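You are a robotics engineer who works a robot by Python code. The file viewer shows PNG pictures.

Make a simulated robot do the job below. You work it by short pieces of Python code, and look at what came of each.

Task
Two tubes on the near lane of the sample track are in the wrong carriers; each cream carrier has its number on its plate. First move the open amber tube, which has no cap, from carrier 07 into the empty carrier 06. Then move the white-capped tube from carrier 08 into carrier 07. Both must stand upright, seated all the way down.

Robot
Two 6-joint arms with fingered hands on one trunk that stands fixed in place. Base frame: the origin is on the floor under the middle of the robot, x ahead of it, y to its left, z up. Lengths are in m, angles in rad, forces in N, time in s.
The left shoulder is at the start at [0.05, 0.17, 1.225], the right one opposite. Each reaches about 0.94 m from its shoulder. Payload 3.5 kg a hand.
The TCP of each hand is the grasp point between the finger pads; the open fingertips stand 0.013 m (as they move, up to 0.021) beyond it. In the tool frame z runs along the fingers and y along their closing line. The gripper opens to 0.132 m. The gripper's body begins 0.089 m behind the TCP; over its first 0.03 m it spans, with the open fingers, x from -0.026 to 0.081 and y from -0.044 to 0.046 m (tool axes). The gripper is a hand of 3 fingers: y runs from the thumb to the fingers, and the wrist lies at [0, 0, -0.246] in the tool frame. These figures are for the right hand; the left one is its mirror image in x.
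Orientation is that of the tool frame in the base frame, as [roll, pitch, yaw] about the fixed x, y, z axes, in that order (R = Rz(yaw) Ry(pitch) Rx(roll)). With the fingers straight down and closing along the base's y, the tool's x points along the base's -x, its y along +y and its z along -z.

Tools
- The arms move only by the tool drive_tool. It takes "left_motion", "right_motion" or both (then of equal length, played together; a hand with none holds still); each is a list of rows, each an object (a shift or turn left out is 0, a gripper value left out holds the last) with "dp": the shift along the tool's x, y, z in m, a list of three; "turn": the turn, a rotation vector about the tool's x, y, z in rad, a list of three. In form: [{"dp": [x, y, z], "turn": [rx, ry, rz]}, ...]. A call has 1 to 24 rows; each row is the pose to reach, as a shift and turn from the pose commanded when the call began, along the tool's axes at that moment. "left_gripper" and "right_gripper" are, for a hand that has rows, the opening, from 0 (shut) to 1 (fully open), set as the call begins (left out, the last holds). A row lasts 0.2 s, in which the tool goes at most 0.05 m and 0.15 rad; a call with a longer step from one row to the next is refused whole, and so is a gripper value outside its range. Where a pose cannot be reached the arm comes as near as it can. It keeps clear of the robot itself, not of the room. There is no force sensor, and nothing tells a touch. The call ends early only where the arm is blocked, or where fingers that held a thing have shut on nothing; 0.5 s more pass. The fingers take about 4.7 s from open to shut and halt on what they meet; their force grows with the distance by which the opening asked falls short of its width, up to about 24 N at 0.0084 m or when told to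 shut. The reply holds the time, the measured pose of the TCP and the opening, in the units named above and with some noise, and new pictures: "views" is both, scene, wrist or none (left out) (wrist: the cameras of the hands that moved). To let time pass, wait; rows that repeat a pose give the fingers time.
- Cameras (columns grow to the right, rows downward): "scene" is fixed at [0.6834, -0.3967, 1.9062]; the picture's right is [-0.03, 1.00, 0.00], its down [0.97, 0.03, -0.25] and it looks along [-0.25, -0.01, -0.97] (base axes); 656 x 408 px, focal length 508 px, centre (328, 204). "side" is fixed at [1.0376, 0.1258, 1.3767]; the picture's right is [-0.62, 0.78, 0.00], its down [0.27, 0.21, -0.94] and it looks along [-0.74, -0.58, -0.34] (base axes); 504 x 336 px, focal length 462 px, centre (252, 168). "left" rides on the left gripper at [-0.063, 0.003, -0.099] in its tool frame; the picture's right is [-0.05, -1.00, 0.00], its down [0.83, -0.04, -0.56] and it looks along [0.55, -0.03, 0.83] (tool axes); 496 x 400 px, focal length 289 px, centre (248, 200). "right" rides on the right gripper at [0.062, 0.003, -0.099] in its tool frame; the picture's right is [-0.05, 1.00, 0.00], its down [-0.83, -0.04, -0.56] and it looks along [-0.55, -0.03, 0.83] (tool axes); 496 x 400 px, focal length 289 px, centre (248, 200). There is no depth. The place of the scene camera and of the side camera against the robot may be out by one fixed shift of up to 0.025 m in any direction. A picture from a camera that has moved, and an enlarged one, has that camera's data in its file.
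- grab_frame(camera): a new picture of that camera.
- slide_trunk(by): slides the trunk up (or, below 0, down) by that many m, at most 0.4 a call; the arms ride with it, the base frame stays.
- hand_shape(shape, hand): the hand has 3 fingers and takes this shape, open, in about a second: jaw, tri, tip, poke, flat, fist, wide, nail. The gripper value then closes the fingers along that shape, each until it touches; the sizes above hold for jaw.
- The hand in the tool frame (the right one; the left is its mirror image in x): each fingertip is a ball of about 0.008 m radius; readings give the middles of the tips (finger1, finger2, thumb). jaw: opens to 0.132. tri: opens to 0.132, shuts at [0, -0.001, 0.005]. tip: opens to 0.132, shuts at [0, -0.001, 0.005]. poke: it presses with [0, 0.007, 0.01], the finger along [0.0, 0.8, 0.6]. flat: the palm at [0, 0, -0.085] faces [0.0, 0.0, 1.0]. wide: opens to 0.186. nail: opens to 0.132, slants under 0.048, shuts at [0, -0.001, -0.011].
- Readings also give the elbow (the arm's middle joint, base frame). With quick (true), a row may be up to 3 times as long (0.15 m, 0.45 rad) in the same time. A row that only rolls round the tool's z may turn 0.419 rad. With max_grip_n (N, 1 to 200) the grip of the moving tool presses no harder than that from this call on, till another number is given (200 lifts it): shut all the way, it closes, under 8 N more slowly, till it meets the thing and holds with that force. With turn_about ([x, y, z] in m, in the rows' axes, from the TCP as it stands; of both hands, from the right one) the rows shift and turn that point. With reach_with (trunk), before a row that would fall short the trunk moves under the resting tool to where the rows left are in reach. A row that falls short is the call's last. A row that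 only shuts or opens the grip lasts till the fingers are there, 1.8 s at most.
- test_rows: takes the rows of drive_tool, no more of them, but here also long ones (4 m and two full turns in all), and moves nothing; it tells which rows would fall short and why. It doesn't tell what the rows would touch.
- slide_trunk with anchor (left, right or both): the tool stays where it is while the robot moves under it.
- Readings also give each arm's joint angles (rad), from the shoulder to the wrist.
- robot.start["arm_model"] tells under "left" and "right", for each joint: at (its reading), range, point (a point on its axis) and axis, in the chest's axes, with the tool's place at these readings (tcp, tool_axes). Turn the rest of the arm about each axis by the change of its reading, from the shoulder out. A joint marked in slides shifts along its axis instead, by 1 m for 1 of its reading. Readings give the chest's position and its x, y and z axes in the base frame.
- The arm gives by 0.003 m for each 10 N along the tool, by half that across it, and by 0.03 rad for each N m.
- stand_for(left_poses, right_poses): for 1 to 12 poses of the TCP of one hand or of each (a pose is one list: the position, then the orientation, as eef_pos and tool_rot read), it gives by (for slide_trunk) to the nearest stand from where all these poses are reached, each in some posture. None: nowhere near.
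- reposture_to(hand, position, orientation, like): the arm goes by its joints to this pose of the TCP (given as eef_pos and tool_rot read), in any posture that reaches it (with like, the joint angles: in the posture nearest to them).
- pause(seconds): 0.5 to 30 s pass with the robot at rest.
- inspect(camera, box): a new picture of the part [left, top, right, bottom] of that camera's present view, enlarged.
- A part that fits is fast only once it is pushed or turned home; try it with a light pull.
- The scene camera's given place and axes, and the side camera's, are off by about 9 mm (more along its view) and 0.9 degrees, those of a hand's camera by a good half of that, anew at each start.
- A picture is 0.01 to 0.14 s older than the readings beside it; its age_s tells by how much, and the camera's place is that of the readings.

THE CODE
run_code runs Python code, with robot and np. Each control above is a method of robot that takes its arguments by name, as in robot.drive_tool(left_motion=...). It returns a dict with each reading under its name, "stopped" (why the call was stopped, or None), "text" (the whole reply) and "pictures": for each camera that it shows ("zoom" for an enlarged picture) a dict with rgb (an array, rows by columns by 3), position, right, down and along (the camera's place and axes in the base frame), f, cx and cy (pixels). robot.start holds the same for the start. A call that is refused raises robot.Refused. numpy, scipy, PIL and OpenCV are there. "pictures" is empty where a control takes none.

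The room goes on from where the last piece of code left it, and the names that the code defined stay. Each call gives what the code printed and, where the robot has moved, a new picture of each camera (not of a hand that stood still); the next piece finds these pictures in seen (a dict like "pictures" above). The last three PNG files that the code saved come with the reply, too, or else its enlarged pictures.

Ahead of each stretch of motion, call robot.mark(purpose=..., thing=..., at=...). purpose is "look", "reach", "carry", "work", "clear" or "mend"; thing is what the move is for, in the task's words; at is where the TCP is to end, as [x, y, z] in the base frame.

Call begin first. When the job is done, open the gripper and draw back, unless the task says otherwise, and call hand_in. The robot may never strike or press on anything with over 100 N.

Request:
begin()

```text
The code runs in /workdir/runs/start0.
t: 0.0
left_eef_pos: [0.5592, -0.0104, 1.1764]
left_tool_rot: [3.141, 0.0, 3.141]
left_finger_gap: 0.1319
left_shape: jaw
left_fingertips: [[-0.0116, 0.0737, 0.0052], [0.0116, 0.0744, 0.0049], [0.0007, -0.075, 0.0038]]
left_joint angles: [-0.339, 1.923, 0.0, 0.154, 0.0, -1.923, 1.909]
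left_elbow: [0.4682, 0.0202, 1.3897]
right_eef_pos: [0.396, -0.5652, 1.2212]
right_tool_rot: [3.141, 0.0, -3.14]
right_finger_gap: 0.1317
right_shape: jaw
right_fingertips: [[0.0125, 0.0739, 0.0049], [-0.012, 0.0745, 0.0051], [0.0003, -0.0751, 0.0043]]
right_joint angles: [0.85, 2.005, 0.0, 0.159, 0.0, -2.005, -2.423]
right_elbow: [0.3353, -0.4925, 1.4251]
trunk travel left (down, up): [-0.71, 0.0]
chest position: [0.0014, -0.0012, 1.2245]
chest axes: [[1.0, 0.0002, 0.0], [-0.0002, 1.0, 0.0007], [0.0, -0.0007, 1.0]]
at 0 s; pictures: scene, right, left, side
```

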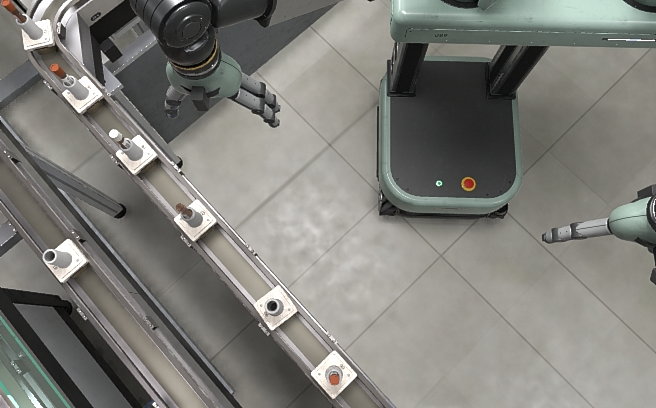

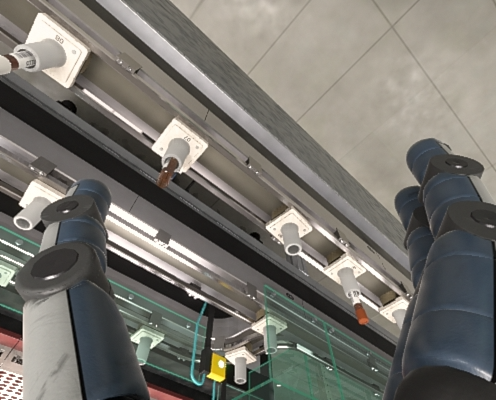

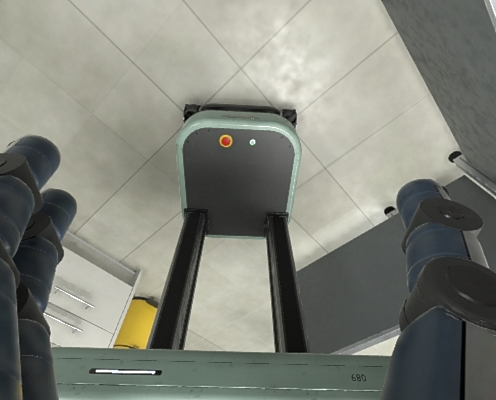

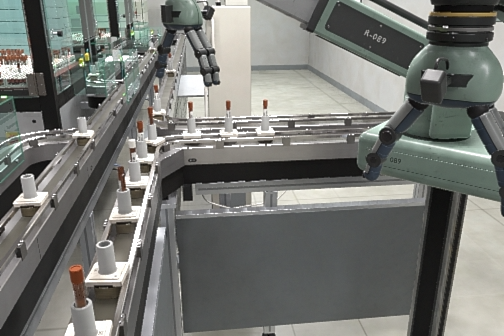

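```python
from PIL import Image
import json
print(robot.start.keys())
for k,v in robot.start['pictures'].items():
    print(k,{a:(b if a!='rgb' else b.shape) for a,b in v.items()})
print(robot.start['arm_model'])
Z={}
def zoom(cam,box,name):
    r=robot.inspect(camera=cam,box=box)
    p=r['pictures']['zoom']; Z[name]=p
    Image.fromarray(np.array(p['rgb']).astype(np.uint8)).save(name+'.png')
    print(name,{a:(b if a!='rgb' else b.shape) for a,b in p.items()})
    return p
zoom('scene',[160,180,240,250],'s07')
zoom('scene',[235,272,315,342],'s06')
zoom('scene',[95,115,175,185],'s08')
```

```text
dict_keys(['stopped', 'text', 't', 'left_eef_pos', 'left_tool_rot', 'left_finger_gap', 'left_shape', 'left_fingertips', 'left_joint angles', 'left_elbow', 'right_eef_pos', 'right_tool_rot', 'right_finger_gap', 'right_shape', 'right_fingertips', 'right_joint angles', 'right_elbow', 'trunk travel left (down, up)', 'chest position', 'chest axes', 'pictures', 'arm_model'])
scene {'position': array([ 0.6834, -0.3967,  1.9062]), 'right': array([-0.0317,  0.9995,  0.    ]), 'down': array([ 0.9689,  0.0307, -0.2457]), 'along': array([-0.2456, -0.0078, -0.9693]), 'f': 508.4, 'cx': 328.0, 'cy': 204.0, 'age_s': 0.121, 'rgb': (408, 656, 3)}
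right {'position': array([ 0.3343, -0.5629,  1.3202]), 'right': array([ 5.080e-02,  9.987e-01, -1.000e-04]), 'down': array([ 0.8307, -0.0423,  0.5551]), 'along': array([ 0.5544, -0.0282, -0.8318]), 'f': 289.3, 'cx': 248.0, 'cy': 200.0, 'age_s': 0.023, 'rgb': (400, 496, 3)}
left {'position': array([ 0.6206, -0.0057,  1.2756]), 'right': array([ 0.0518, -0.9986, -0.0017]), 'down': array([-0.8305, -0.044 ,  0.5552]), 'along': array([-0.5545, -0.0274, -0.8318]), 'f': 289.3, 'cx': 248.0, 'cy': 200.0, 'age_s': 0.046, 'rgb': (400, 496, 3)}
side {'position': array([1.0376, 0.1258, 1.3767]), 'right': array([-0.6213,  0.7836,  0.    ]), 'down': array([ 0.2689,  0.2132, -0.9393]), 'along': array([-0.736 , -0.5836, -0.3431]), 'f': 461.6, 'cx': 252.0, 'cy': 168.0, 'age_s': 0.073, 'rgb': (336, 504, 3)}
{'left': {'at': [-0.33912, 1.92388, 0.00017, 0.15394, 0.0, -1.92388, 1.90991], 'range': [[-1.8675, 1.8675], [0.66323, 2.40855], [0.0, 0.0], [0.0, 0.27925], [-2.86234, 2.86234], [-2.00713, 2.00713], [-3.00197, 3.00197]], 'point': [[0.05, 0.1707, -0.1294], [0.05, 0.1708, 0.0006], [0.3155, 0.0773, 0.1044], [0.4695, 0.023, 0.1646], [0.4695, 0.023, 0.1646], [0.558, -0.0082, 0.1992], [0.558, -0.0082, 0.1342]], 'axis': [[0.0, 0.0007, 1.0], [-0.3326, -0.9431, 0.0006], [0.0, 0.0, 0.0], [0.8849, -0.3118, 0.346], [-0.8849, 0.3118, -0.346], [-0.3326, -0.9431, 0.0006], [0.0, 0.0006, 1.0]], 'slides': [False, False, False, True, False, False, False], 'tcp': [0.558, -0.0083, -0.0472], 'tool_axes': [[-1.0, -0.0002, 0.0], [-0.0002, 1.0, -0.0006], [0.0, -0.0006, -1.0]]}, 'right': {'at': [0.85067, 2.00469, 0.0, 0.1583, -0.00017, -2.00469, -2.42164], 'range': [[-1.8675, 1.8675], [0.66323, 2.40855], [0.0, 0.0], [0.0, 0.27925], [-2.86234, 2.86234], [-2.00713, 2.00713], [-3.00197, 3.00197]], 'point': [[0.05, -0.1693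, -0.1292], [0.05, -0.1692, 0.0008], [0.2295, -0.3737, 0.1271], [0.3362, -0.4953, 0.2021], [0.3362, -0.4953, 0.2021], [0.396, -0.5634, 0.2442], [0.396, -0.5635, 0.1792]], 'axis': [[0.0, -0.0007, -1.0], [-0.7517, -0.6595, 0.0005], [0.0, 0.0, 0.0], [0.5983, -0.6818, 0.4209], [0.5983, -0.6818, 0.4209], [-0.7518, -0.6594, 0.0007], [-0.0001, -0.0009, -1.0]], 'slides': [False, False, False, True, False, False, False], 'tcp': [0.396, -0.5636, -0.0021], 'tool_axes': [[-1.0, -0.0001, 0.0001], [-0.0001, 1.0, -0.0009], [-0.0001, -0.0009, -1.0]]}}
s07 {'position': array([ 0.6834, -0.3967,  1.9062]), 'right': array([-0.0317,  0.9995,  0.    ]), 'down': array([ 0.9689,  0.0307, -0.2457]), 'along': array([-0.2456, -0.0078, -0.9693]), 'f': 2963.5, 'cx': 1074.1, 'cy': 139.9, 'age_s': 0.121, 'rgb': (408, 656, 3)}
s06 {'position': array([ 0.6834, -0.3967,  1.9062]), 'right': array([-0.0317,  0.9995,  0.    ]), 'down': array([ 0.9689,  0.0307, -0.2457]), 'along': array([-0.2456, -0.0078, -0.9693]), 'f': 2963.5, 'cx': 636.9, 'cy': -396.3, 'age_s': 0.121, 'rgb': (408, 656, 3)}
s08 {'position': array([ 0.6834, -0.3967,  1.9062]), 'right': array([-0.0317,  0.9995,  0.    ]), 'down': array([ 0.9689,  0.0307, -0.2457]), 'along': array([-0.2456, -0.0078, -0.9693]), 'f': 2963.5, 'cx': 1452.9, 'cy': 518.7, 'age_s': 0.121, 'rgb': (408, 656, 3)}
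at 0 s; pictures: s07.png, s06.png, s08.png
```

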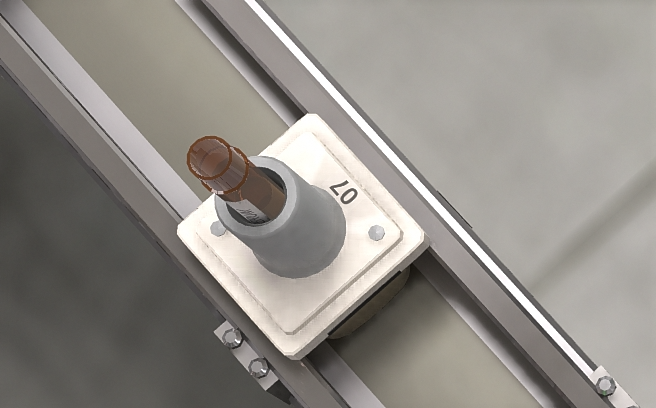

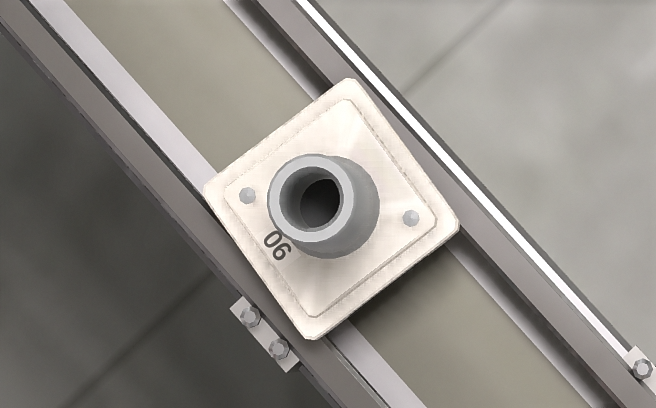

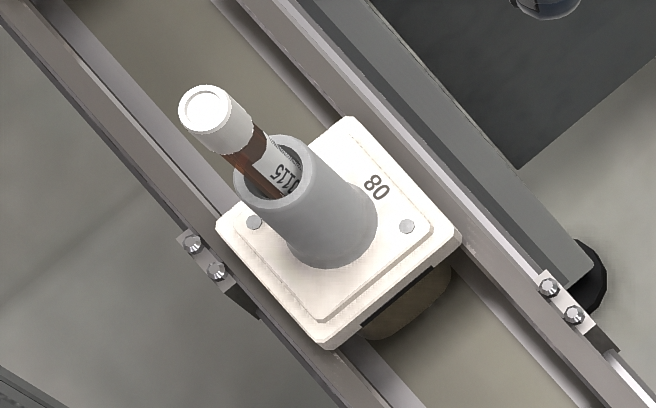

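```python
zoom('side',[85,160,160,230],'d07')
zoom('side',[70,230,150,295],'d06')
zoom('side',[100,130,170,195],'d08')
```

```text
d07 {'position': array([1.0376, 0.1258, 1.3767]), 'right': array([-0.6213,  0.7836,  0.    ]), 'down': array([ 0.2689,  0.2132, -0.9393]), 'along': array([-0.736 , -0.5836, -0.3431]), 'f': 2215.6, 'cx': 873.6, 'cy': 38.4, 'age_s': 0.073, 'rgb': (336, 504, 3)}
d06 {'position': array([1.0376, 0.1258, 1.3767]), 'right': array([-0.6213,  0.7836,  0.    ]), 'down': array([ 0.2689,  0.2132, -0.9393]), 'along': array([-0.736 , -0.5836, -0.3431]), 'f': 2386.0, 'cx': 986.0, 'cy': -320.5, 'age_s': 0.073, 'rgb': (336, 504, 3)}
d08 {'position': array([1.0376, 0.1258, 1.3767]), 'right': array([-0.6213,  0.7836,  0.    ]), 'down': array([ 0.2689,  0.2132, -0.9393]), 'along': array([-0.736 , -0.5836, -0.3431]), 'f': 2386.0, 'cx': 856.8, 'cy': 196.4, 'age_s': 0.073, 'rgb': (336, 504, 3)}
at 0 s; pictures: d07.png, d06.png, d08.png
```

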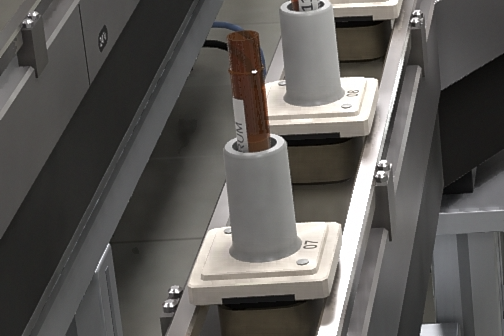

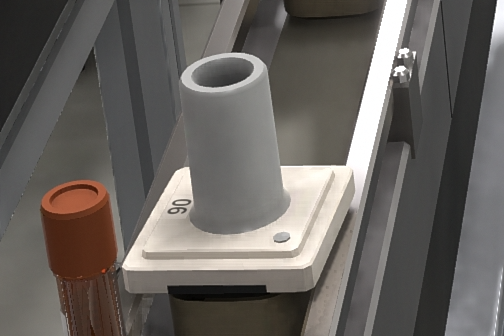

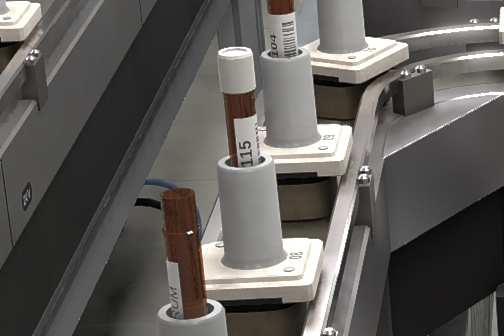

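```python
zoom('right',[140,115,220,195],'r07')
zoom('right',[250,195,330,265],'r06')
zoom('right',[0,10,95,90],'r08')
```

```text
r07 {'position': array([ 0.3343, -0.5629,  1.3202]), 'right': array([ 5.080e-02,  9.987e-01, -1.000e-04]), 'down': array([ 0.8307, -0.0423,  0.5551]), 'along': array([ 0.5544, -0.0282, -0.8318]), 'f': 1446.6, 'cx': 588.0, 'cy': 425.0, 'age_s': 0.023, 'rgb': (400, 496, 3)}
r06 {'position': array([ 0.3343, -0.5629,  1.3202]), 'right': array([ 5.080e-02,  9.987e-01, -1.000e-04]), 'down': array([ 0.8307, -0.0423,  0.5551]), 'along': array([ 0.5544, -0.0282, -0.8318]), 'f': 1653.2, 'cx': 8.0, 'cy': 28.6, 'age_s': 0.023, 'rgb': (400, 496, 3)}
r08 {'position': array([ 0.3343, -0.5629,  1.3202]), 'right': array([ 5.080e-02,  9.987e-01, -1.000e-04]), 'down': array([ 0.8307, -0.0423,  0.5551]), 'along': array([ 0.5544, -0.0282, -0.8318]), 'f': 1446.6, 'cx': 1240.0, 'cy': 950.0, 'age_s': 0.023, 'rgb': (400, 496, 3)}
at 0 s; pictures: r07.png, r06.png, r08.png
```

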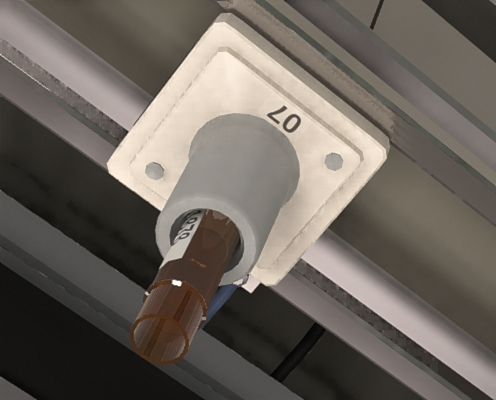

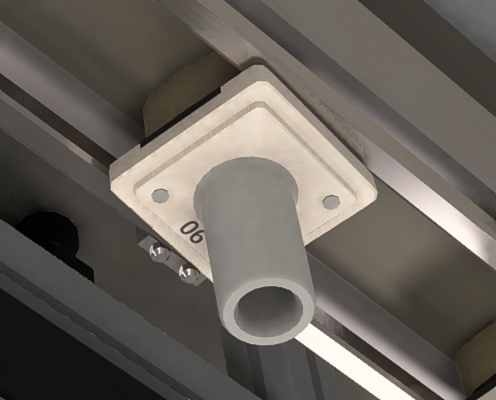

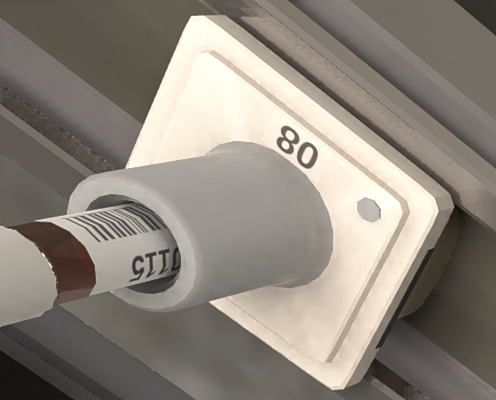

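```python
from scipy.spatial.transform import Rotation as Rot
from scipy.optimize import least_squares
np.set_printoptions(precision=4,suppress=True,linewidth=150)
def ray(p,uv):
    d=np.array(p['right'])*(uv[0]-p['cx'])/p['f']+np.array(p['down'])*(uv[1]-p['cy'])/p['f']+np.array(p['along'])
    return np.array(p['position']),d/np.linalg.norm(d)
def proj(p,X):
    d=np.array(X)-p['position']; z=d@p['along']
    return np.array([p['cx']+p['f']*(d@p['right'])/z,p['cy']+p['f']*(d@p['down'])/z]).T
def tri(obs):
    A=np.zeros((3,3));b=np.zeros(3);rs=[ray(Z[n],uv) for n,uv in obs]
    for o,d in rs:
        M=np.eye(3)-np.outer(d,d);A+=M;b+=M@o
    X=np.linalg.solve(A,b)
    return X,[np.linalg.norm(np.cross(X-o,d)) for o,d in rs]
F={'A7':[('s07',(376,232.5)),('d07',(302.5,261.5)),('r07',(334,161))],
'B7':[('s07',(217,228.5)),('d07',(228,230)),('r07',(154,170.5))],
'S7':[('s07',(256,197)),('d07',(255,144)),('r07',(206,241))],
'T7':[('s07',(209,157)),('d07',(243.5,36)),('r07',(159.5,339))],
'A6':[('s06',(411,218.5)),('d06',(282,237)),('r06',(331.5,202))],
'B6':[('s06',(247,195.5)),('r06',(160.5,196))],
'S6':[('s06',(310.5,198.5)),('d06',(223.5,72.5)),('r06',(269,311))],
'A8':[('s08',(406.5,226)),('d08',(289,269)),('r08',(369.5,209))],
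'S8':[('s08',(273,173)),('d08',(245,162)),('r08',(128,243))],
'T8':[('s08',(204,108)),('d08',(235,51))]}
for k,o in F.items():
    X,e=tri(o);print(k,X,np.array(e))
    if len(o)==3:
        print('   ',tri([o[0],o[1]])[0],tri([o[0],o[2]])[0],tri([o[1],o[2]])[0])
zoom('scene',[150,50,290,140],'sh')
zoom('side',[140,0,240,100],'dh')
zoom('scene',[530,190,656,270],'slh')
```

```text
A7 [ 0.4867 -0.6381  0.9433] [0.0085 0.0047 0.007 ]
    [ 0.4813 -0.64    0.9365] [ 0.4834 -0.6336  0.9658] [ 0.4916 -0.6398  0.9409]
B7 [ 0.4874 -0.6899  0.9441] [0.0085 0.0051 0.0057]
    [ 0.4821 -0.6934  0.9371] [ 0.4836 -0.683   0.9668] [ 0.4925 -0.6914  0.9417]
S7 [ 0.4864 -0.6639  0.9935] [0.0076 0.0047 0.0053]
    [ 0.4818 -0.6665  0.9875] [ 0.4829 -0.6587  1.0118] [ 0.491  -0.6654  0.9912]
T7 [ 0.4857 -0.6638  1.0447] [0.0071 0.0049 0.0041]
    [ 0.4816 -0.6668  1.0395] [ 0.482  -0.6589  1.0594] [ 0.4904 -0.665   1.0425]
A6 [ 0.6502 -0.4764  0.9367] [0.0091 0.0033 0.0084]
    [ 0.6476 -0.4735  0.9338] [ 0.6461 -0.4771  0.9467] [ 0.6545 -0.4794  0.9353]
B6 [ 0.6398 -0.5282  0.9493] [0.0065 0.0065]
S6 [ 0.6467 -0.5029  0.987 ] [0.0083 0.0035 0.0068]
    [ 0.6447 -0.5006  0.9845] [ 0.6425 -0.5029  0.9953] [ 0.6508 -0.5057  0.9858]
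A8 [ 0.3595 -0.7645  0.9479] [0.0103 0.0049 0.0076]
    [ 0.3495 -0.7719  0.9386] [ 0.363  -0.7483  0.9853] [ 0.3653 -0.7639  0.9459]
S8 [ 0.3595 -0.7904  0.997 ] [0.0099 0.0046 0.0068]
    [ 0.3501 -0.7986  0.9889] [ 0.3618 -0.776   1.0243] [ 0.3652 -0.7892  0.9954]
T8 [ 0.3505 -0.7978  1.0462] [0.0049 0.0049]
sh {'position': array([ 0.6834, -0.3967,  1.9062]), 'right': array([-0.0317,  0.9995,  0.    ]), 'down': array([ 0.9689,  0.0307, -0.2457]), 'along': array([-0.2456, -0.0078, -0.9693]), 'f': 2304.9, 'cx': 817.6, 'cy': 698.1, 'age_s': 0.121, 'rgb': (408, 656, 3)}
dh {'position': array([1.0376, 0.1258, 1.3767]), 'right': array([-0.6213,  0.7836,  0.    ]), 'down': array([ 0.2689,  0.2132, -0.9393]), 'along': array([-0.736 , -0.5836, -0.3431]), 'f': 1550.9, 'cx': 460.3, 'cy': 564.5, 'age_s': 0.073, 'rgb': (336, 504, 3)}
slh {'position': array([ 0.6834, -0.3967,  1.9062]), 'right': array([-0.0317,  0.9995,  0.    ]), 'down': array([ 0.9689,  0.0307, -0.2457]), 'along': array([-0.2456, -0.0078, -0.9693]), 'f': 2593.1, 'cx': -1016.8, 'cy': 71.4, 'age_s': 0.121, 'rgb': (408, 656, 3)}
at 0 s; pictures: sh.png, dh.png, slh.png
```

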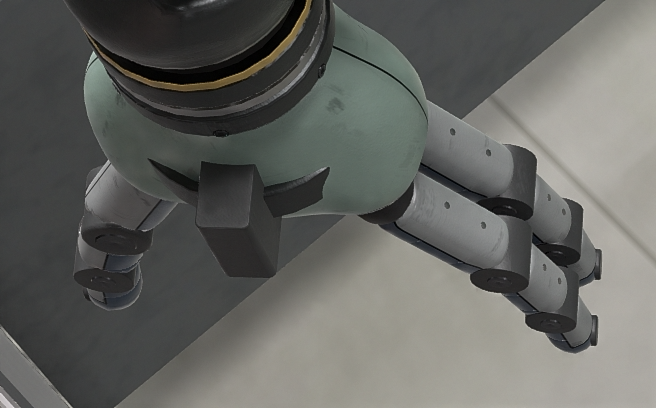

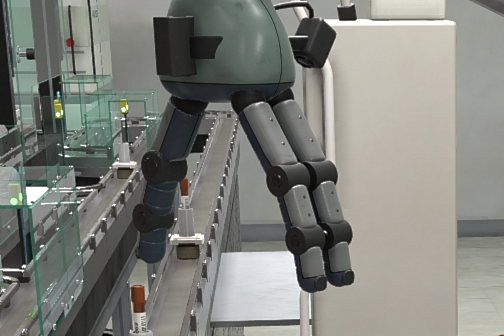

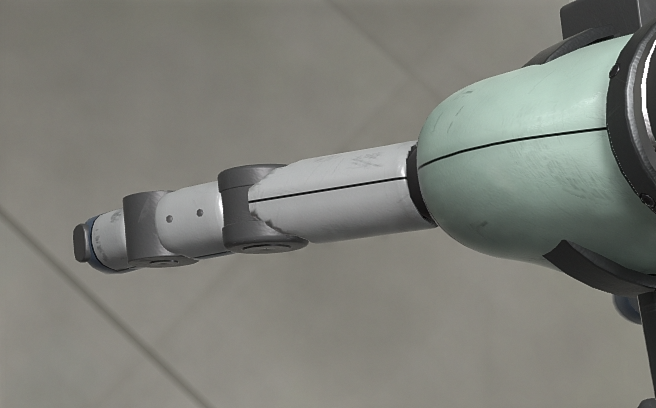

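```python
import cv2
def Rof(r,h='right'): return Rot.from_euler('xyz',r[h+'_tool_rot']).as_matrix()
def tips(r,h='right'): return np.array(r[h+'_eef_pos'])+np.array(r[h+'_fingertips'])@Rof(r,h).T
S0=robot.start
def overlay(name,pts,rad,out=None,scale=2):
    p=Z[name]; im=cv2.resize(np.array(p['rgb']).astype(np.uint8),None,fx=scale,fy=scale,interpolation=cv2.INTER_CUBIC)
    for X in pts:
        uv=proj(p,X)*scale; z=(np.array(X)-p['position'])@p['along']
        cv2.circle(im,(int(uv[0]),int(uv[1])),int(rad*p['f']/z*scale),(0,255,0),1)
    Image.fromarray(im).save((out or name+'_o')+'.png')
_=zoom('side',[340,90,504,200],'dlh')
Z['r0']=S0['pictures']['right']
overlay('sh',tips(S0),0.008);overlay('dh',tips(S0),0.008);overlay('r0',tips(S0),0.008)
```

```text
dlh {'position': array([1.0376, 0.1258, 1.3767]), 'right': array([-0.6213,  0.7836,  0.    ]), 'down': array([ 0.2689,  0.2132, -0.9393]), 'along': array([-0.736 , -0.5836, -0.3431]), 'f': 1409.9, 'cx': -265.7, 'cy': 238.3, 'age_s': 0.073, 'rgb': (336, 504, 3)}
at 0 s; pictures: sh_o.png, dh_o.png, r0_o.png
```

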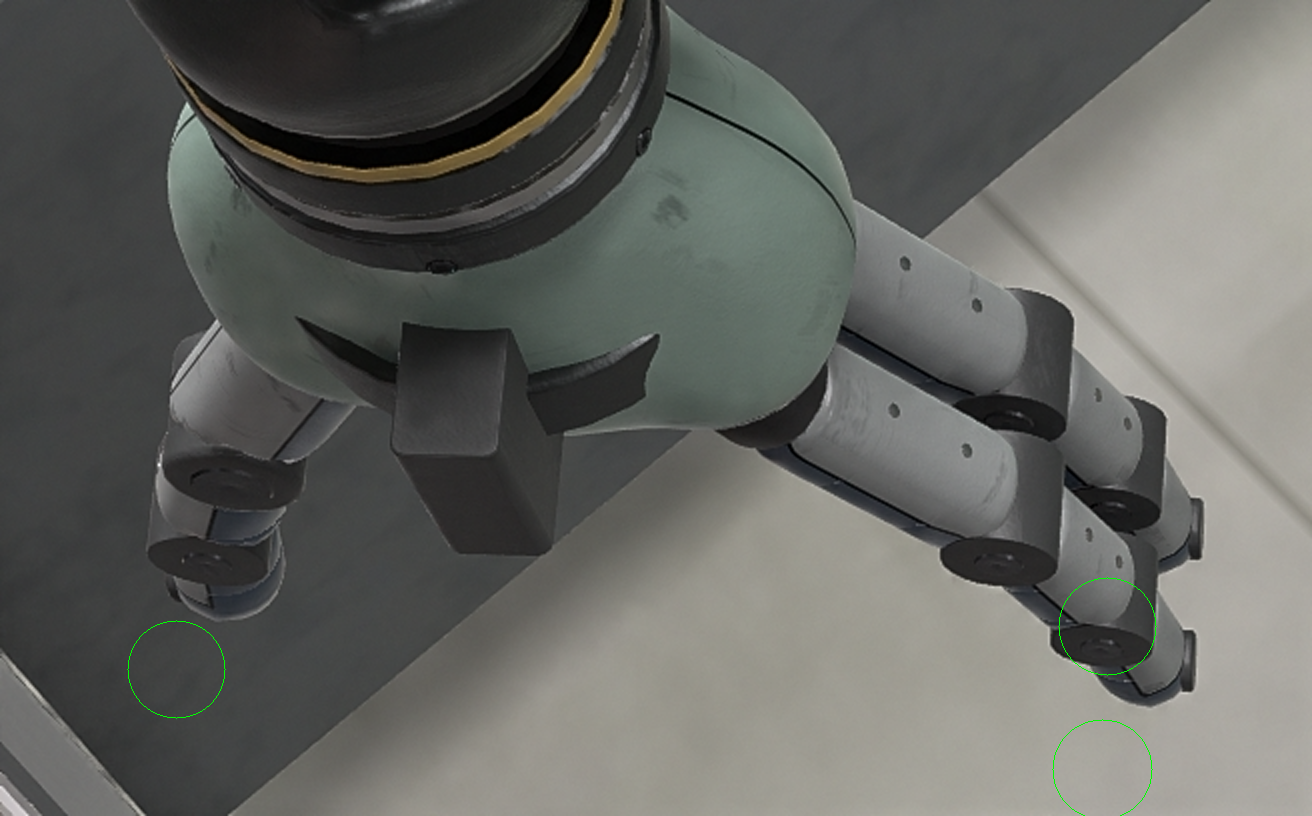

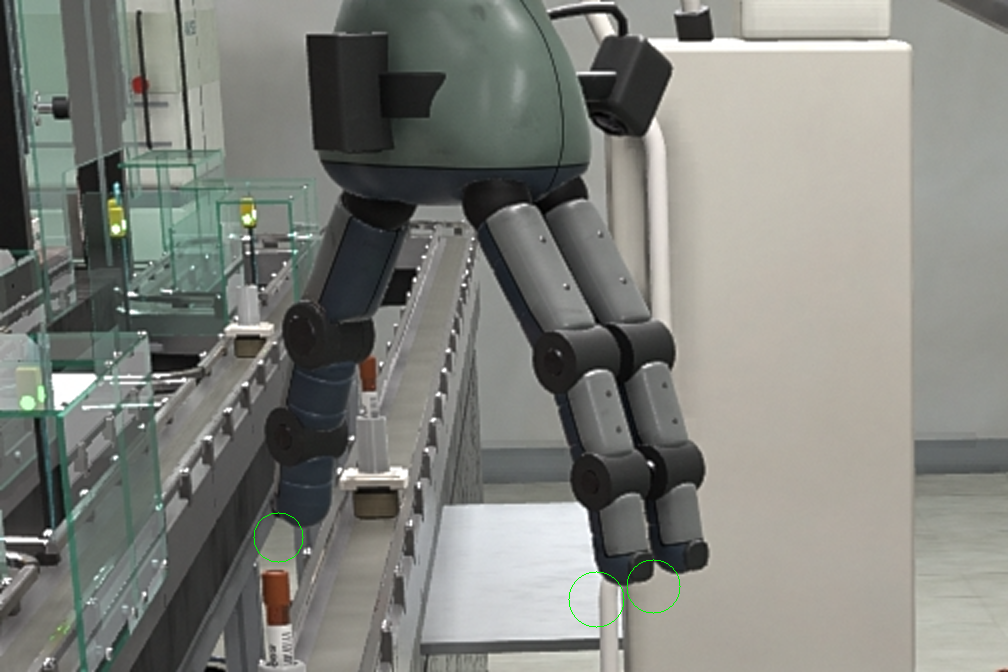

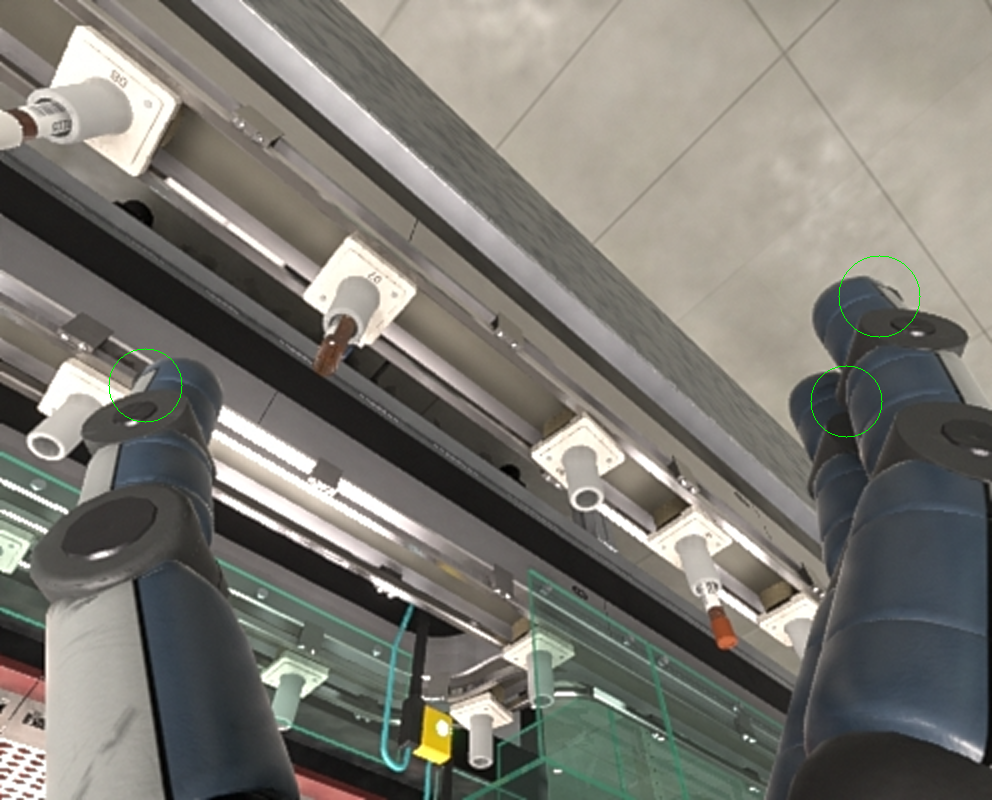

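```python
def zoom(cam,box,name,save=True):
    r=robot.inspect(camera=cam,box=[int(b) for b in box])
    p=r['pictures']['zoom']; p['cam']=cam; Z[name]=p
    if save: Image.fromarray(np.array(p['rgb']).astype(np.uint8)).save(name+'.png')
    return p
_=zoom('right',[380,125,480,225],'rf',False);_=zoom('right',[40,160,130,240],'rt',False)
overlay('rf',tips(S0),0.008);overlay('rt',tips(S0),0.008);overlay('dlh',tips(S0,'left'),0.008)
print(proj(Z['slh'],tips(S0,'left')))
```

```text
[[614.6394 372.9628]
 [607.8253 292.0148]
 [ 88.3236 312.5318]]
at 0 s; pictures: rf_o.png, rt_o.png, dlh_o.png
```

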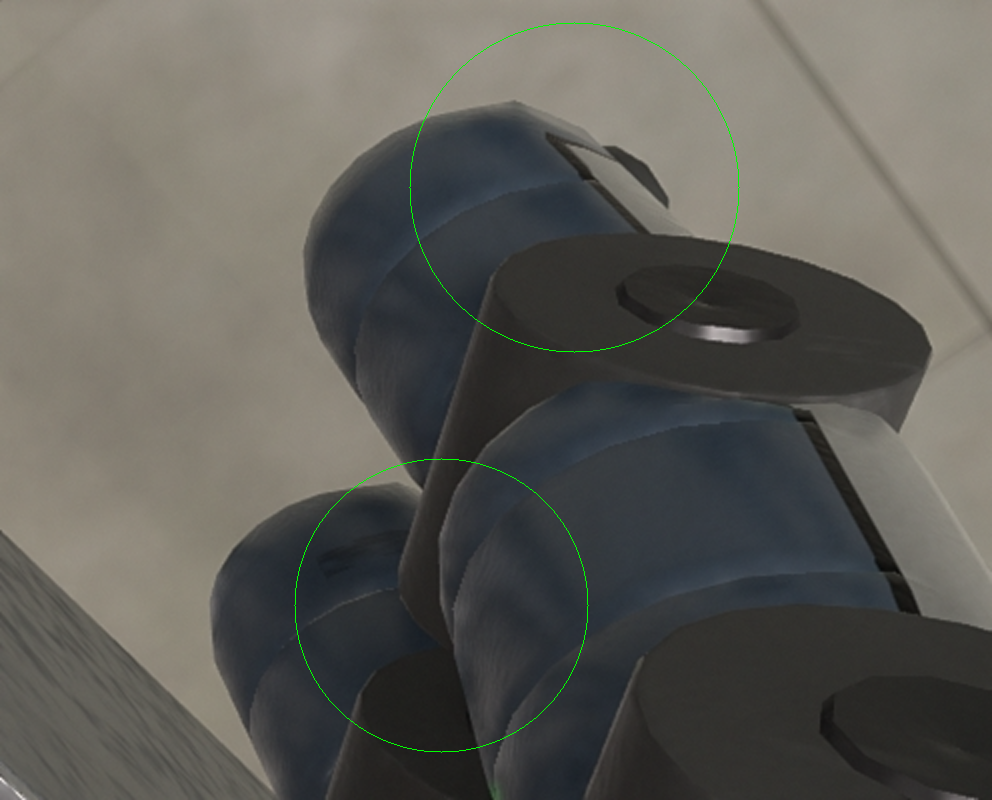

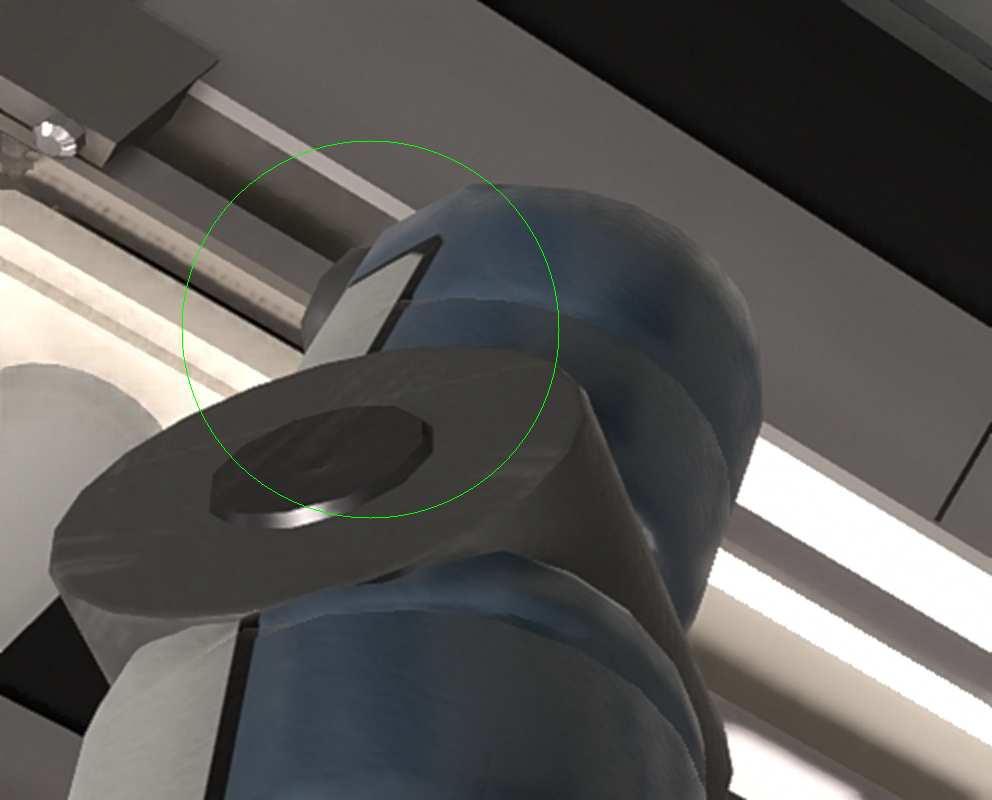

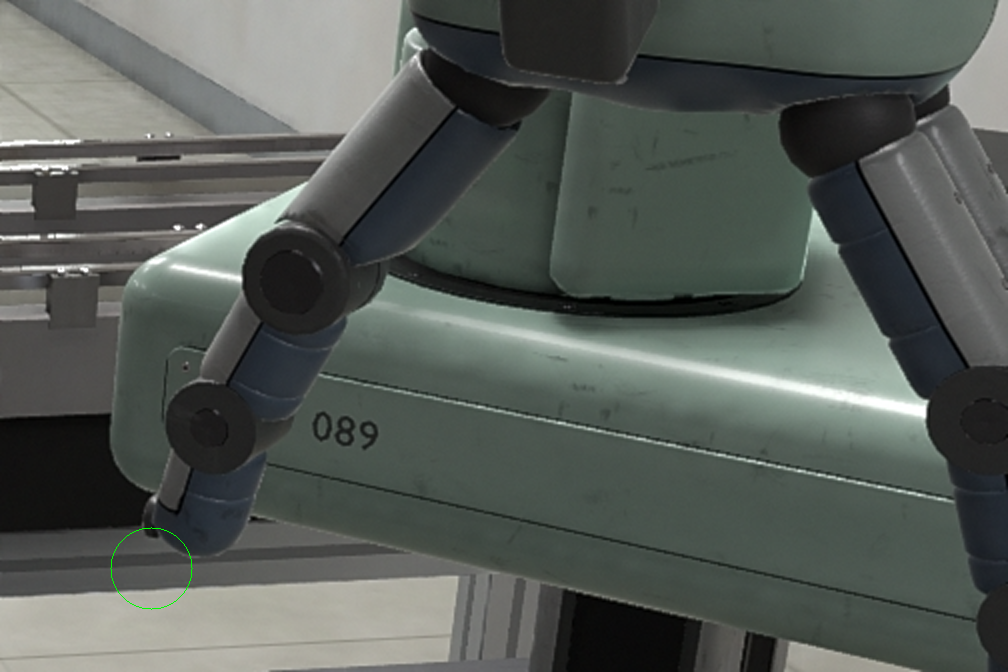

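```python
_=zoom('scene',[295,338,375,408],'s05');_=zoom('side',[45,258,135,336],'d05');_=zoom('right',[310,245,400,330],'r05')
```

```text
at 0 s; pictures: s05.png, d05.png, r05.png
```

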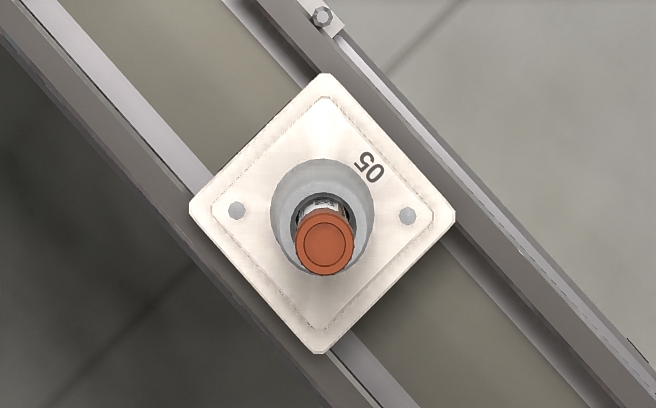

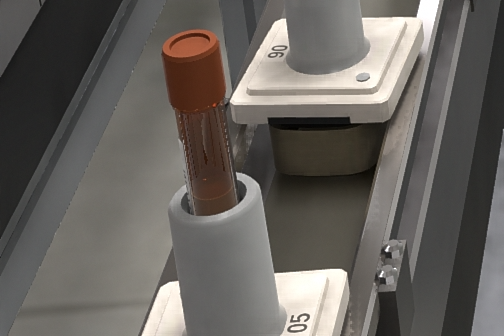

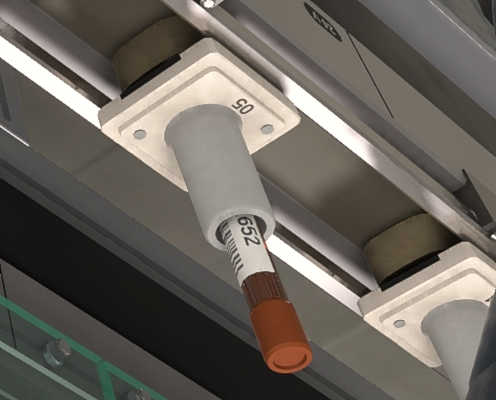

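```python
for n,p in Z.items():
    if 'cam' not in p: p['cam']={'s':'scene','d':'side','r':'right'}[n[0]]
F['A5']=[('s05',(407.5,215.5)),('r05',(267,129))]
F['B5']=[('s05',(236.5,210)),('r05',(139.5,134.5))]
F['T5']=[('s05',(324.5,246.5)),('d05',(191,44)),('r05',(289.5,358))]
F['S5']=[('d05',(214.5,198)),('r05',(240.5,228.5))]
F['B8']=[('s08',(254,221))]
TR=tips(S0);TL=tips(S0,'left')
# known points: (pic, uv, X, sigma_m)
K=[('sh',(114,285),TR[2],.0015),('sh',(571.5,328.5),TR[1],.0015),('sh',(575,262),TR[0],.0015),
('dh',(152,250.5),TR[2],.0015),('dh',(311,278.5),TR[1],.0015),('dh',(339,273.5),TR[0],.0015),
('dlh',(103,257),TL[2],.0015),('slh',(112,243),TL[2],.002),
('rf',(243,134),TR[0],.0015),('rf',(187,314),TR[1],.0015),('rt',(278,187),TR[2],.0015)]
CI={'scene':0,'side':1,'right':2}
def corr(p,c):
    i=CI[p['cam']]; d=c[6*i:6*i+6]
    M=np.array([p['right'],p['down'],p['along']]).T
    u,_,vt=np.linalg.svd(M);M=u@vt
    q=dict(p); q['position']=np.array(p['position'])+M@d[:3]+(c[18:21] if i<2 else 0)
    M2=M@Rot.from_rotvec(d[3:]).as_matrix()
    q['right'],q['down'],q['along']=M2.T
    return q
def BA(verbose=True):
    global C,P
    names=list(F)
    X0=[(tri(F[k])[0] if len(F[k])>1 else np.array([.36,-.81,.94])) for k in names]
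    sig=np.array([.006,.006,.01,.01,.01,.01]*2+[.003,.003,.006,.006,.006,.006]+[.012]*3)
    def res(x,show=False):
        c=x[:21];P=dict(zip(names,x[21:].reshape(-1,3)))
        r=[c/sig];cache={}
        def cp(n):
            if n not in cache: cache[n]=corr(Z[n],c)
            return cache[n]
        for k in names:
            for n,uv in F[k]:
                q=cp(n);z=(P[k]-q['position'])@q['along']
                e=(proj(q,P[k])-uv)*z/q['f']; r.append(e/(0.0006 if q['cam']=='right' else 0.0004))
                if show: print(k,n,e*1000)
        for n,uv,X,s in K:
            q=cp(n);z=(X-q['position'])@q['along']
            e=(proj(q,X)-uv)*z/q['f']; r.append(e/s)
            if show: print('K',n,e*1000)
        for i in '5678':
            r.append([(P['A'+i][2]-P['A7'][2])/.0005,(P['B'+i][2]-P['A7'][2])/.0005,(P['S'+i][2]-P['S7'][2])/.0005])
            r.append((P['S'+i][:2]-(P['A'+i][:2]+P['B'+i][:2])/2)/.0003)
        return np.concatenate(r)
    s=least_squares(res,np.concatenate([np.zeros(21),np.ravel(X0)]),x_scale=0.01)
    C=s.x[:21];P=dict(zip(names,s.x[21:].reshape(-1,3)))
    sd=np.sqrt(np.diag(np.linalg.inv(s.jac.T@s.jac)))
    if verbose: res(s.x,True)
    print('cost',s.cost);print(C[:18].reshape(3,6),C[18:])
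    for j,k in enumerate(names): print(k,P[k],sd[21+3*j:24+3*j])
BA()
```

```text
A7 s07 [ 0.0306 -0.0705]
A7 d07 [ 0.0819 -0.0527]
A7 r07 [-0.0233  0.0117]
B7 s07 [-0.0496  0.0319]
B7 d07 [0.3264 0.0931]
B7 r07 [-0.2657  0.1867]
S7 s07 [-0.0816 -0.0398]
S7 d07 [-0.2553  0.207 ]
S7 r07 [0.1878 0.1138]
T7 s07 [0.0444 0.13  ]
T7 d07 [ 0.0051 -0.0898]
T7 r07 [-0.0832 -0.2212]
A6 s06 [-0.0936 -0.0925]
A6 d06 [ 0.0485 -0.0268]
A6 r06 [0.1297 0.0554]
B6 s06 [-0.0267 -0.081 ]
B6 r06 [ 0.017  -0.1323]
S6 s06 [0.1731 0.2175]
S6 d06 [-0.0617 -0.0348]
S6 r06 [-0.2104 -0.0024]
A8 s08 [0.1113 0.097 ]
A8 d08 [-0.0973  0.04  ]
A8 r08 [-0.3926 -0.184 ]
S8 s08 [ 0.0595 -0.1358]
S8 d08 [-0.0732 -0.1536]
S8 r08 [ 0.5421 -0.0362]
T8 s08 [ 0.0002 -0.0003]
T8 d08 [-0.0004  0.0001]
A5 s05 [-0.0427  0.0496]
A5 r05 [ 0.1754 -0.0714]
B5 s05 [-0.031   0.0884]
B5 r05 [ 0.1409 -0.2231]
T5 s05 [ 0.0834 -0.1791]
T5 d05 [-0.1243  0.0676]
T5 r05 [-0.062   0.1683]
S5 d05 [ 0.0458 -0.1004]
S5 r05 [-0.1397  0.1512]
B8 s08 [-0.1078 -0.0038]
K sh [-0.8123 -0.471 ]
K sh [0.2443 0.7517]
K sh [-0.1959 -0.6598]
K dh [-0.2995  0.2458]
K dh [0.946  0.7089]
K dh [ 1.2149 -0.0845]
K dlh [-0.483  -0.0683]
K slh [-0.2626  0.6755]
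K rf [ 0.0534 -0.5628]
K rf [-0.0179  0.6449]
K rt [-0.7181  0.6519]
cost 8.995474013878958
[[ 0.001   0.0026 -0.0046 -0.0055 -0.0056  0.0036]
 [-0.0014  0.0015  0.0056 -0.004   0.0017  0.005 ]
 [-0.0023 -0.0016 -0.0096  0.0043  0.0026  0.0034]] [ 0.0106 -0.0034 -0.0045]
A7 [ 0.4943 -0.6473  0.9269] [0.0011 0.0012 0.0015]
B7 [ 0.4946 -0.7013  0.927 ] [0.0011 0.0013 0.0015]
S7 [ 0.4943 -0.6742  0.9774] [0.001  0.0012 0.0014]
T7 [ 0.4938 -0.6741  1.0297] [0.0009 0.0011 0.0012]
A6 [ 0.6624 -0.4795  0.9268] [0.0012 0.0011 0.0015]
B6 [ 0.6567 -0.5329  0.9269] [0.0012 0.0011 0.0015]
S6 [ 0.6594 -0.5062  0.9774] [0.0011 0.0011 0.0014]
A8 [ 0.3605 -0.7809  0.9269] [0.0014 0.0016 0.0016]
S8 [ 0.3603 -0.808   0.9773] [0.0014 0.0017 0.0014]
T8 [ 0.3601 -0.8074  1.0344] [0.0013 0.0016 0.0014]
A5 [ 0.7767 -0.3651  0.9269] [0.0015 0.0013 0.0016]
B5 [ 0.7767 -0.4188  0.927 ] [0.0015 0.0013 0.0016]
T5 [ 0.7768 -0.3916  1.0337] [0.0014 0.0012 0.0013]
S5 [ 0.7767 -0.3919  0.9772] [0.0015 0.0013 0.0014]
B8 [ 0.36   -0.8349  0.9268] [0.0015 0.0018 0.0016]
at 0 s; pictures: none, as the robot has not moved
```

```python
R0=np.diag([-1.,1,-1])
pc=np.array([0.3965,-0.565,1.2215]);Rc=R0.copy()
def Rg(yaw,tilt): return Rot.from_euler('z',yaw,degrees=True).as_matrix()@Rot.from_euler('y',-tilt,degrees=True).as_matrix()@R0
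def rows(poses):
    return [{'dp':[float(v) for v in Rc.T@(np.array(p)-pc)],'turn':[float(v) for v in Rot.from_matrix(Rc.T@R).as_rotvec()]} for p,R in poses]
print(Rg(-45,5))
for t in (0,2,3,4):
    R=Rg(-45,t)
    print(t,robot.test_rows(right_motion=rows([([.4943,-.6742,1.012],R),([.4943,-.6742,1.09],R),([.6594,-.5062,1.09],R),([.6594,-.5062,1.01],R)]))['text'])
for t in (5,6,7,8):
    R=Rg(-45,t)
    print(t,robot.test_rows(right_motion=rows([([.3603,-.808,1.01],R),([.3603,-.808,1.09],R),([.4943,-.6742,1.09],R)]))['text'])
```

```text
[[-0.7044  0.7071  0.0616]
 [ 0.7044  0.7071 -0.0616]
 [-0.0872  0.     -0.9962]]
0 right hand would fall short: row 3 (row 3: joint 3 at its end (1 is at the shoulder); short by 0.024 m and 0.0 rad; another posture of the arm reaches the last pose; with reach_with the robot looks for a place from which the rows are in reach)
right fingertips at the last pose, as now bent (base frame): [[0.703, -0.445, 1.005], [0.72, -0.462, 1.005], [0.606, -0.559, 1.006]]
2 every row is in reach
right fingertips at the last pose, as now bent (base frame): [[0.703, -0.445, 1.005], [0.72, -0.462, 1.006], [0.606, -0.559, 1.006]]
3 every row is in reach
right fingertips at the last pose, as now bent (base frame): [[0.703, -0.445, 1.005], [0.72, -0.462, 1.006], [0.606, -0.559, 1.006]]
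4 every row is in reach
right fingertips at the last pose, as now bent (base frame): [[0.703, -0.445, 1.004], [0.72, -0.462, 1.006], [0.606, -0.559, 1.006]]
5 every row is in reach
right fingertips at the last pose, as now bent (base frame): [[0.538, -0.613, 1.084], [0.555, -0.63, 1.086], [0.441, -0.727, 1.086]]
6 every row is in reach
right fingertips at the last pose, as now bent (base frame): [[0.538, -0.613, 1.084], [0.555, -0.63, 1.087], [0.441, -0.727, 1.086]]
7 every row is in reach
right fingertips at the last pose, as now bent (base frame): [[0.538, -0.613, 1.084], [0.555, -0.63, 1.087], [0.441, -0.727, 1.086]]
8 every row is in reach
right fingertips at the last pose, as now bent (base frame): [[0.538, -0.613, 1.084], [0.555, -0.63, 1.087], [0.441, -0.727, 1.086]]
at 0 s; pictures: scene, side
```

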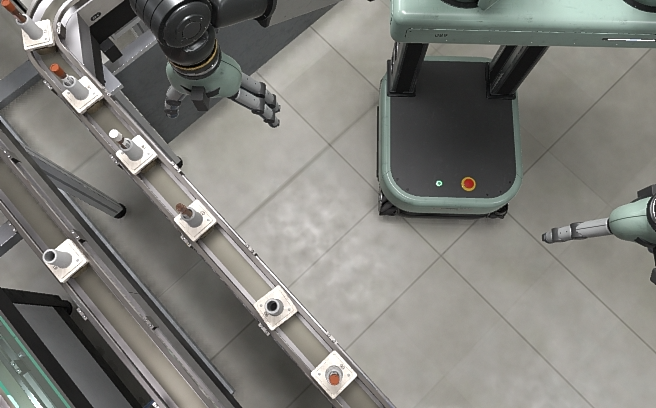

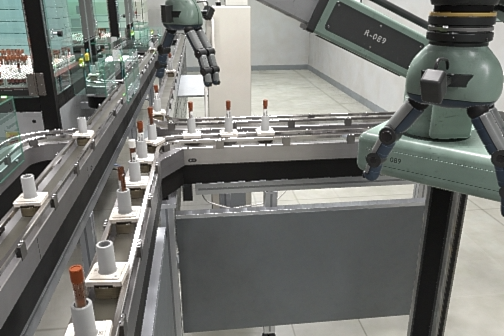

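```python
def ss(t): return t*t*(3-2*t)
def slerp(Ra,Rb,t): return Ra@Rot.from_rotvec(t*Rot.from_matrix(Ra.T@Rb).as_rotvec()).as_matrix()
def drive(poses,grip=None,**kw):
    global pc,Rc,last
    a=dict(right_motion=rows(poses),**kw)
    if grip is not None: a['right_gripper']=grip
    r=robot.drive_tool(**a); last=r
    pc,Rc=np.array(poses[-1][0],float),poses[-1][1].copy()
    print('stopped',r['stopped'],'t',r['t'])
    print('cmd',pc,'meas',r['right_eef_pos'],'rot err',Rot.from_matrix(Rc.T@Rof(r)).as_rotvec(),'gap',r['right_finger_gap'])
    print(r['right_fingertips'],r['right_joint angles'],r['chest position'])
    if r['stopped']: print(r['text'])
    return r
def bez(pts,t):
    pts=[np.array(p,float) for p in pts]
    while len(pts)>1: pts=[a*(1-t)+b*t for a,b in zip(pts[:-1],pts[1:])]
    return pts[0]
def path(ctrl,R,n): return [(bez([pc]+list(ctrl),ss((i+1)/n)),slerp(Rc,R,ss((i+1)/n))) for i in range(n)]
R1=Rg(-45,4); OFF=np.array([0,0.0027,0.005])
G1=np.array([.4941,-.6741,1.009])-R1@OFF
pre=G1+[0,0,0.045]
robot.mark(purpose='reach',thing='open amber tube in carrier 07',at=[float(v) for v in G1])
r=drive(path([pre+[0,0,0.08],pre],R1,14),grip=0.27)
```

```text
stopped None t 4.0
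cmd [ 0.4919 -0.6758  1.059 ] meas [0.4914, -0.6752, 1.058] rot err [ 0.0014  0.0008 -0.0028] gap 0.0363
[[0.0122, 0.0255, 0.0046], [-0.0117, 0.026, 0.0053], [0.0005, -0.026, 0.0042]] [0.855, 1.695, 0.0, 0.237, 0.003, -1.625, -1.641] [0.0015, -0.0013, 1.2245]
at 4 s; pictures: scene, right, side
```

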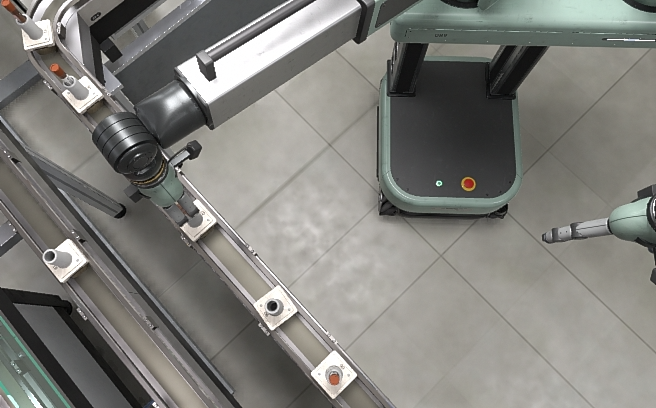

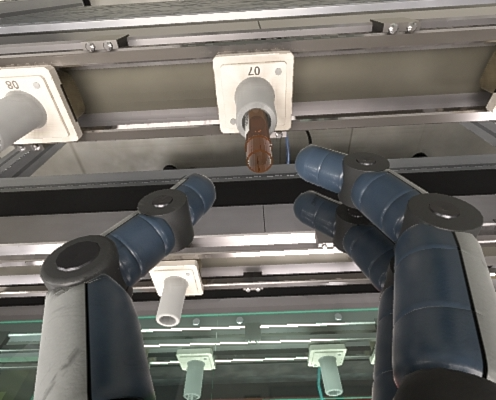

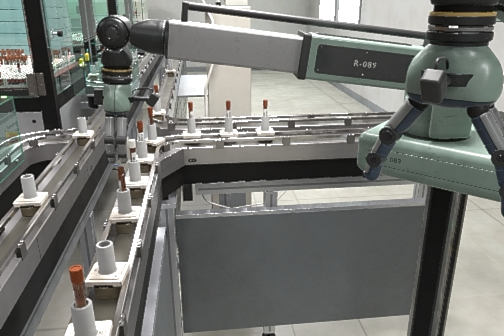

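```python
S1=last
def circ(c,r,n=48):
    a=np.linspace(0,2*np.pi,n);return np.array(c)+r*np.stack([np.cos(a),np.sin(a),0*a],1)
def ov(name,balls=(),circles=(),pts=(),scale=2):
    p=corr(Z[name],C); im=cv2.resize(np.array(p['rgb']).astype(np.uint8),None,fx=scale,fy=scale,interpolation=cv2.INTER_CUBIC)
    for X in balls:
        uv=proj(p,X)*scale; z=(np.array(X)-p['position'])@p['along']
        cv2.circle(im,(int(uv[0]),int(uv[1])),int(.008*p['f']/z*scale),(0,255,0),1)
    for c,rr in circles:
        for uv in proj(p,circ(c,rr))*scale: cv2.circle(im,(int(uv[0]),int(uv[1])),1,(0,255,255),-1)
    for X in pts:
        uv=proj(p,X)*scale; cv2.drawMarker(im,(int(uv[0]),int(uv[1])),(255,0,0),cv2.MARKER_CROSS,10,1)
    Image.fromarray(im).save(name+'_o.png')
_=zoom('right',[170,45,350,235],'r1',False);_=zoom('side',[80,135,160,225],'d1',False);_=zoom('scene',[150,180,240,250],'s1',False)
for n in ('r1','d1','s1'): ov(n,tips(S1),[(P['S7'],.0135),(P['T7'],.0065)],[P['A7'],P['B7']])
```

```text
at 4 s; pictures: r1_o.png, d1_o.png, s1_o.png
```

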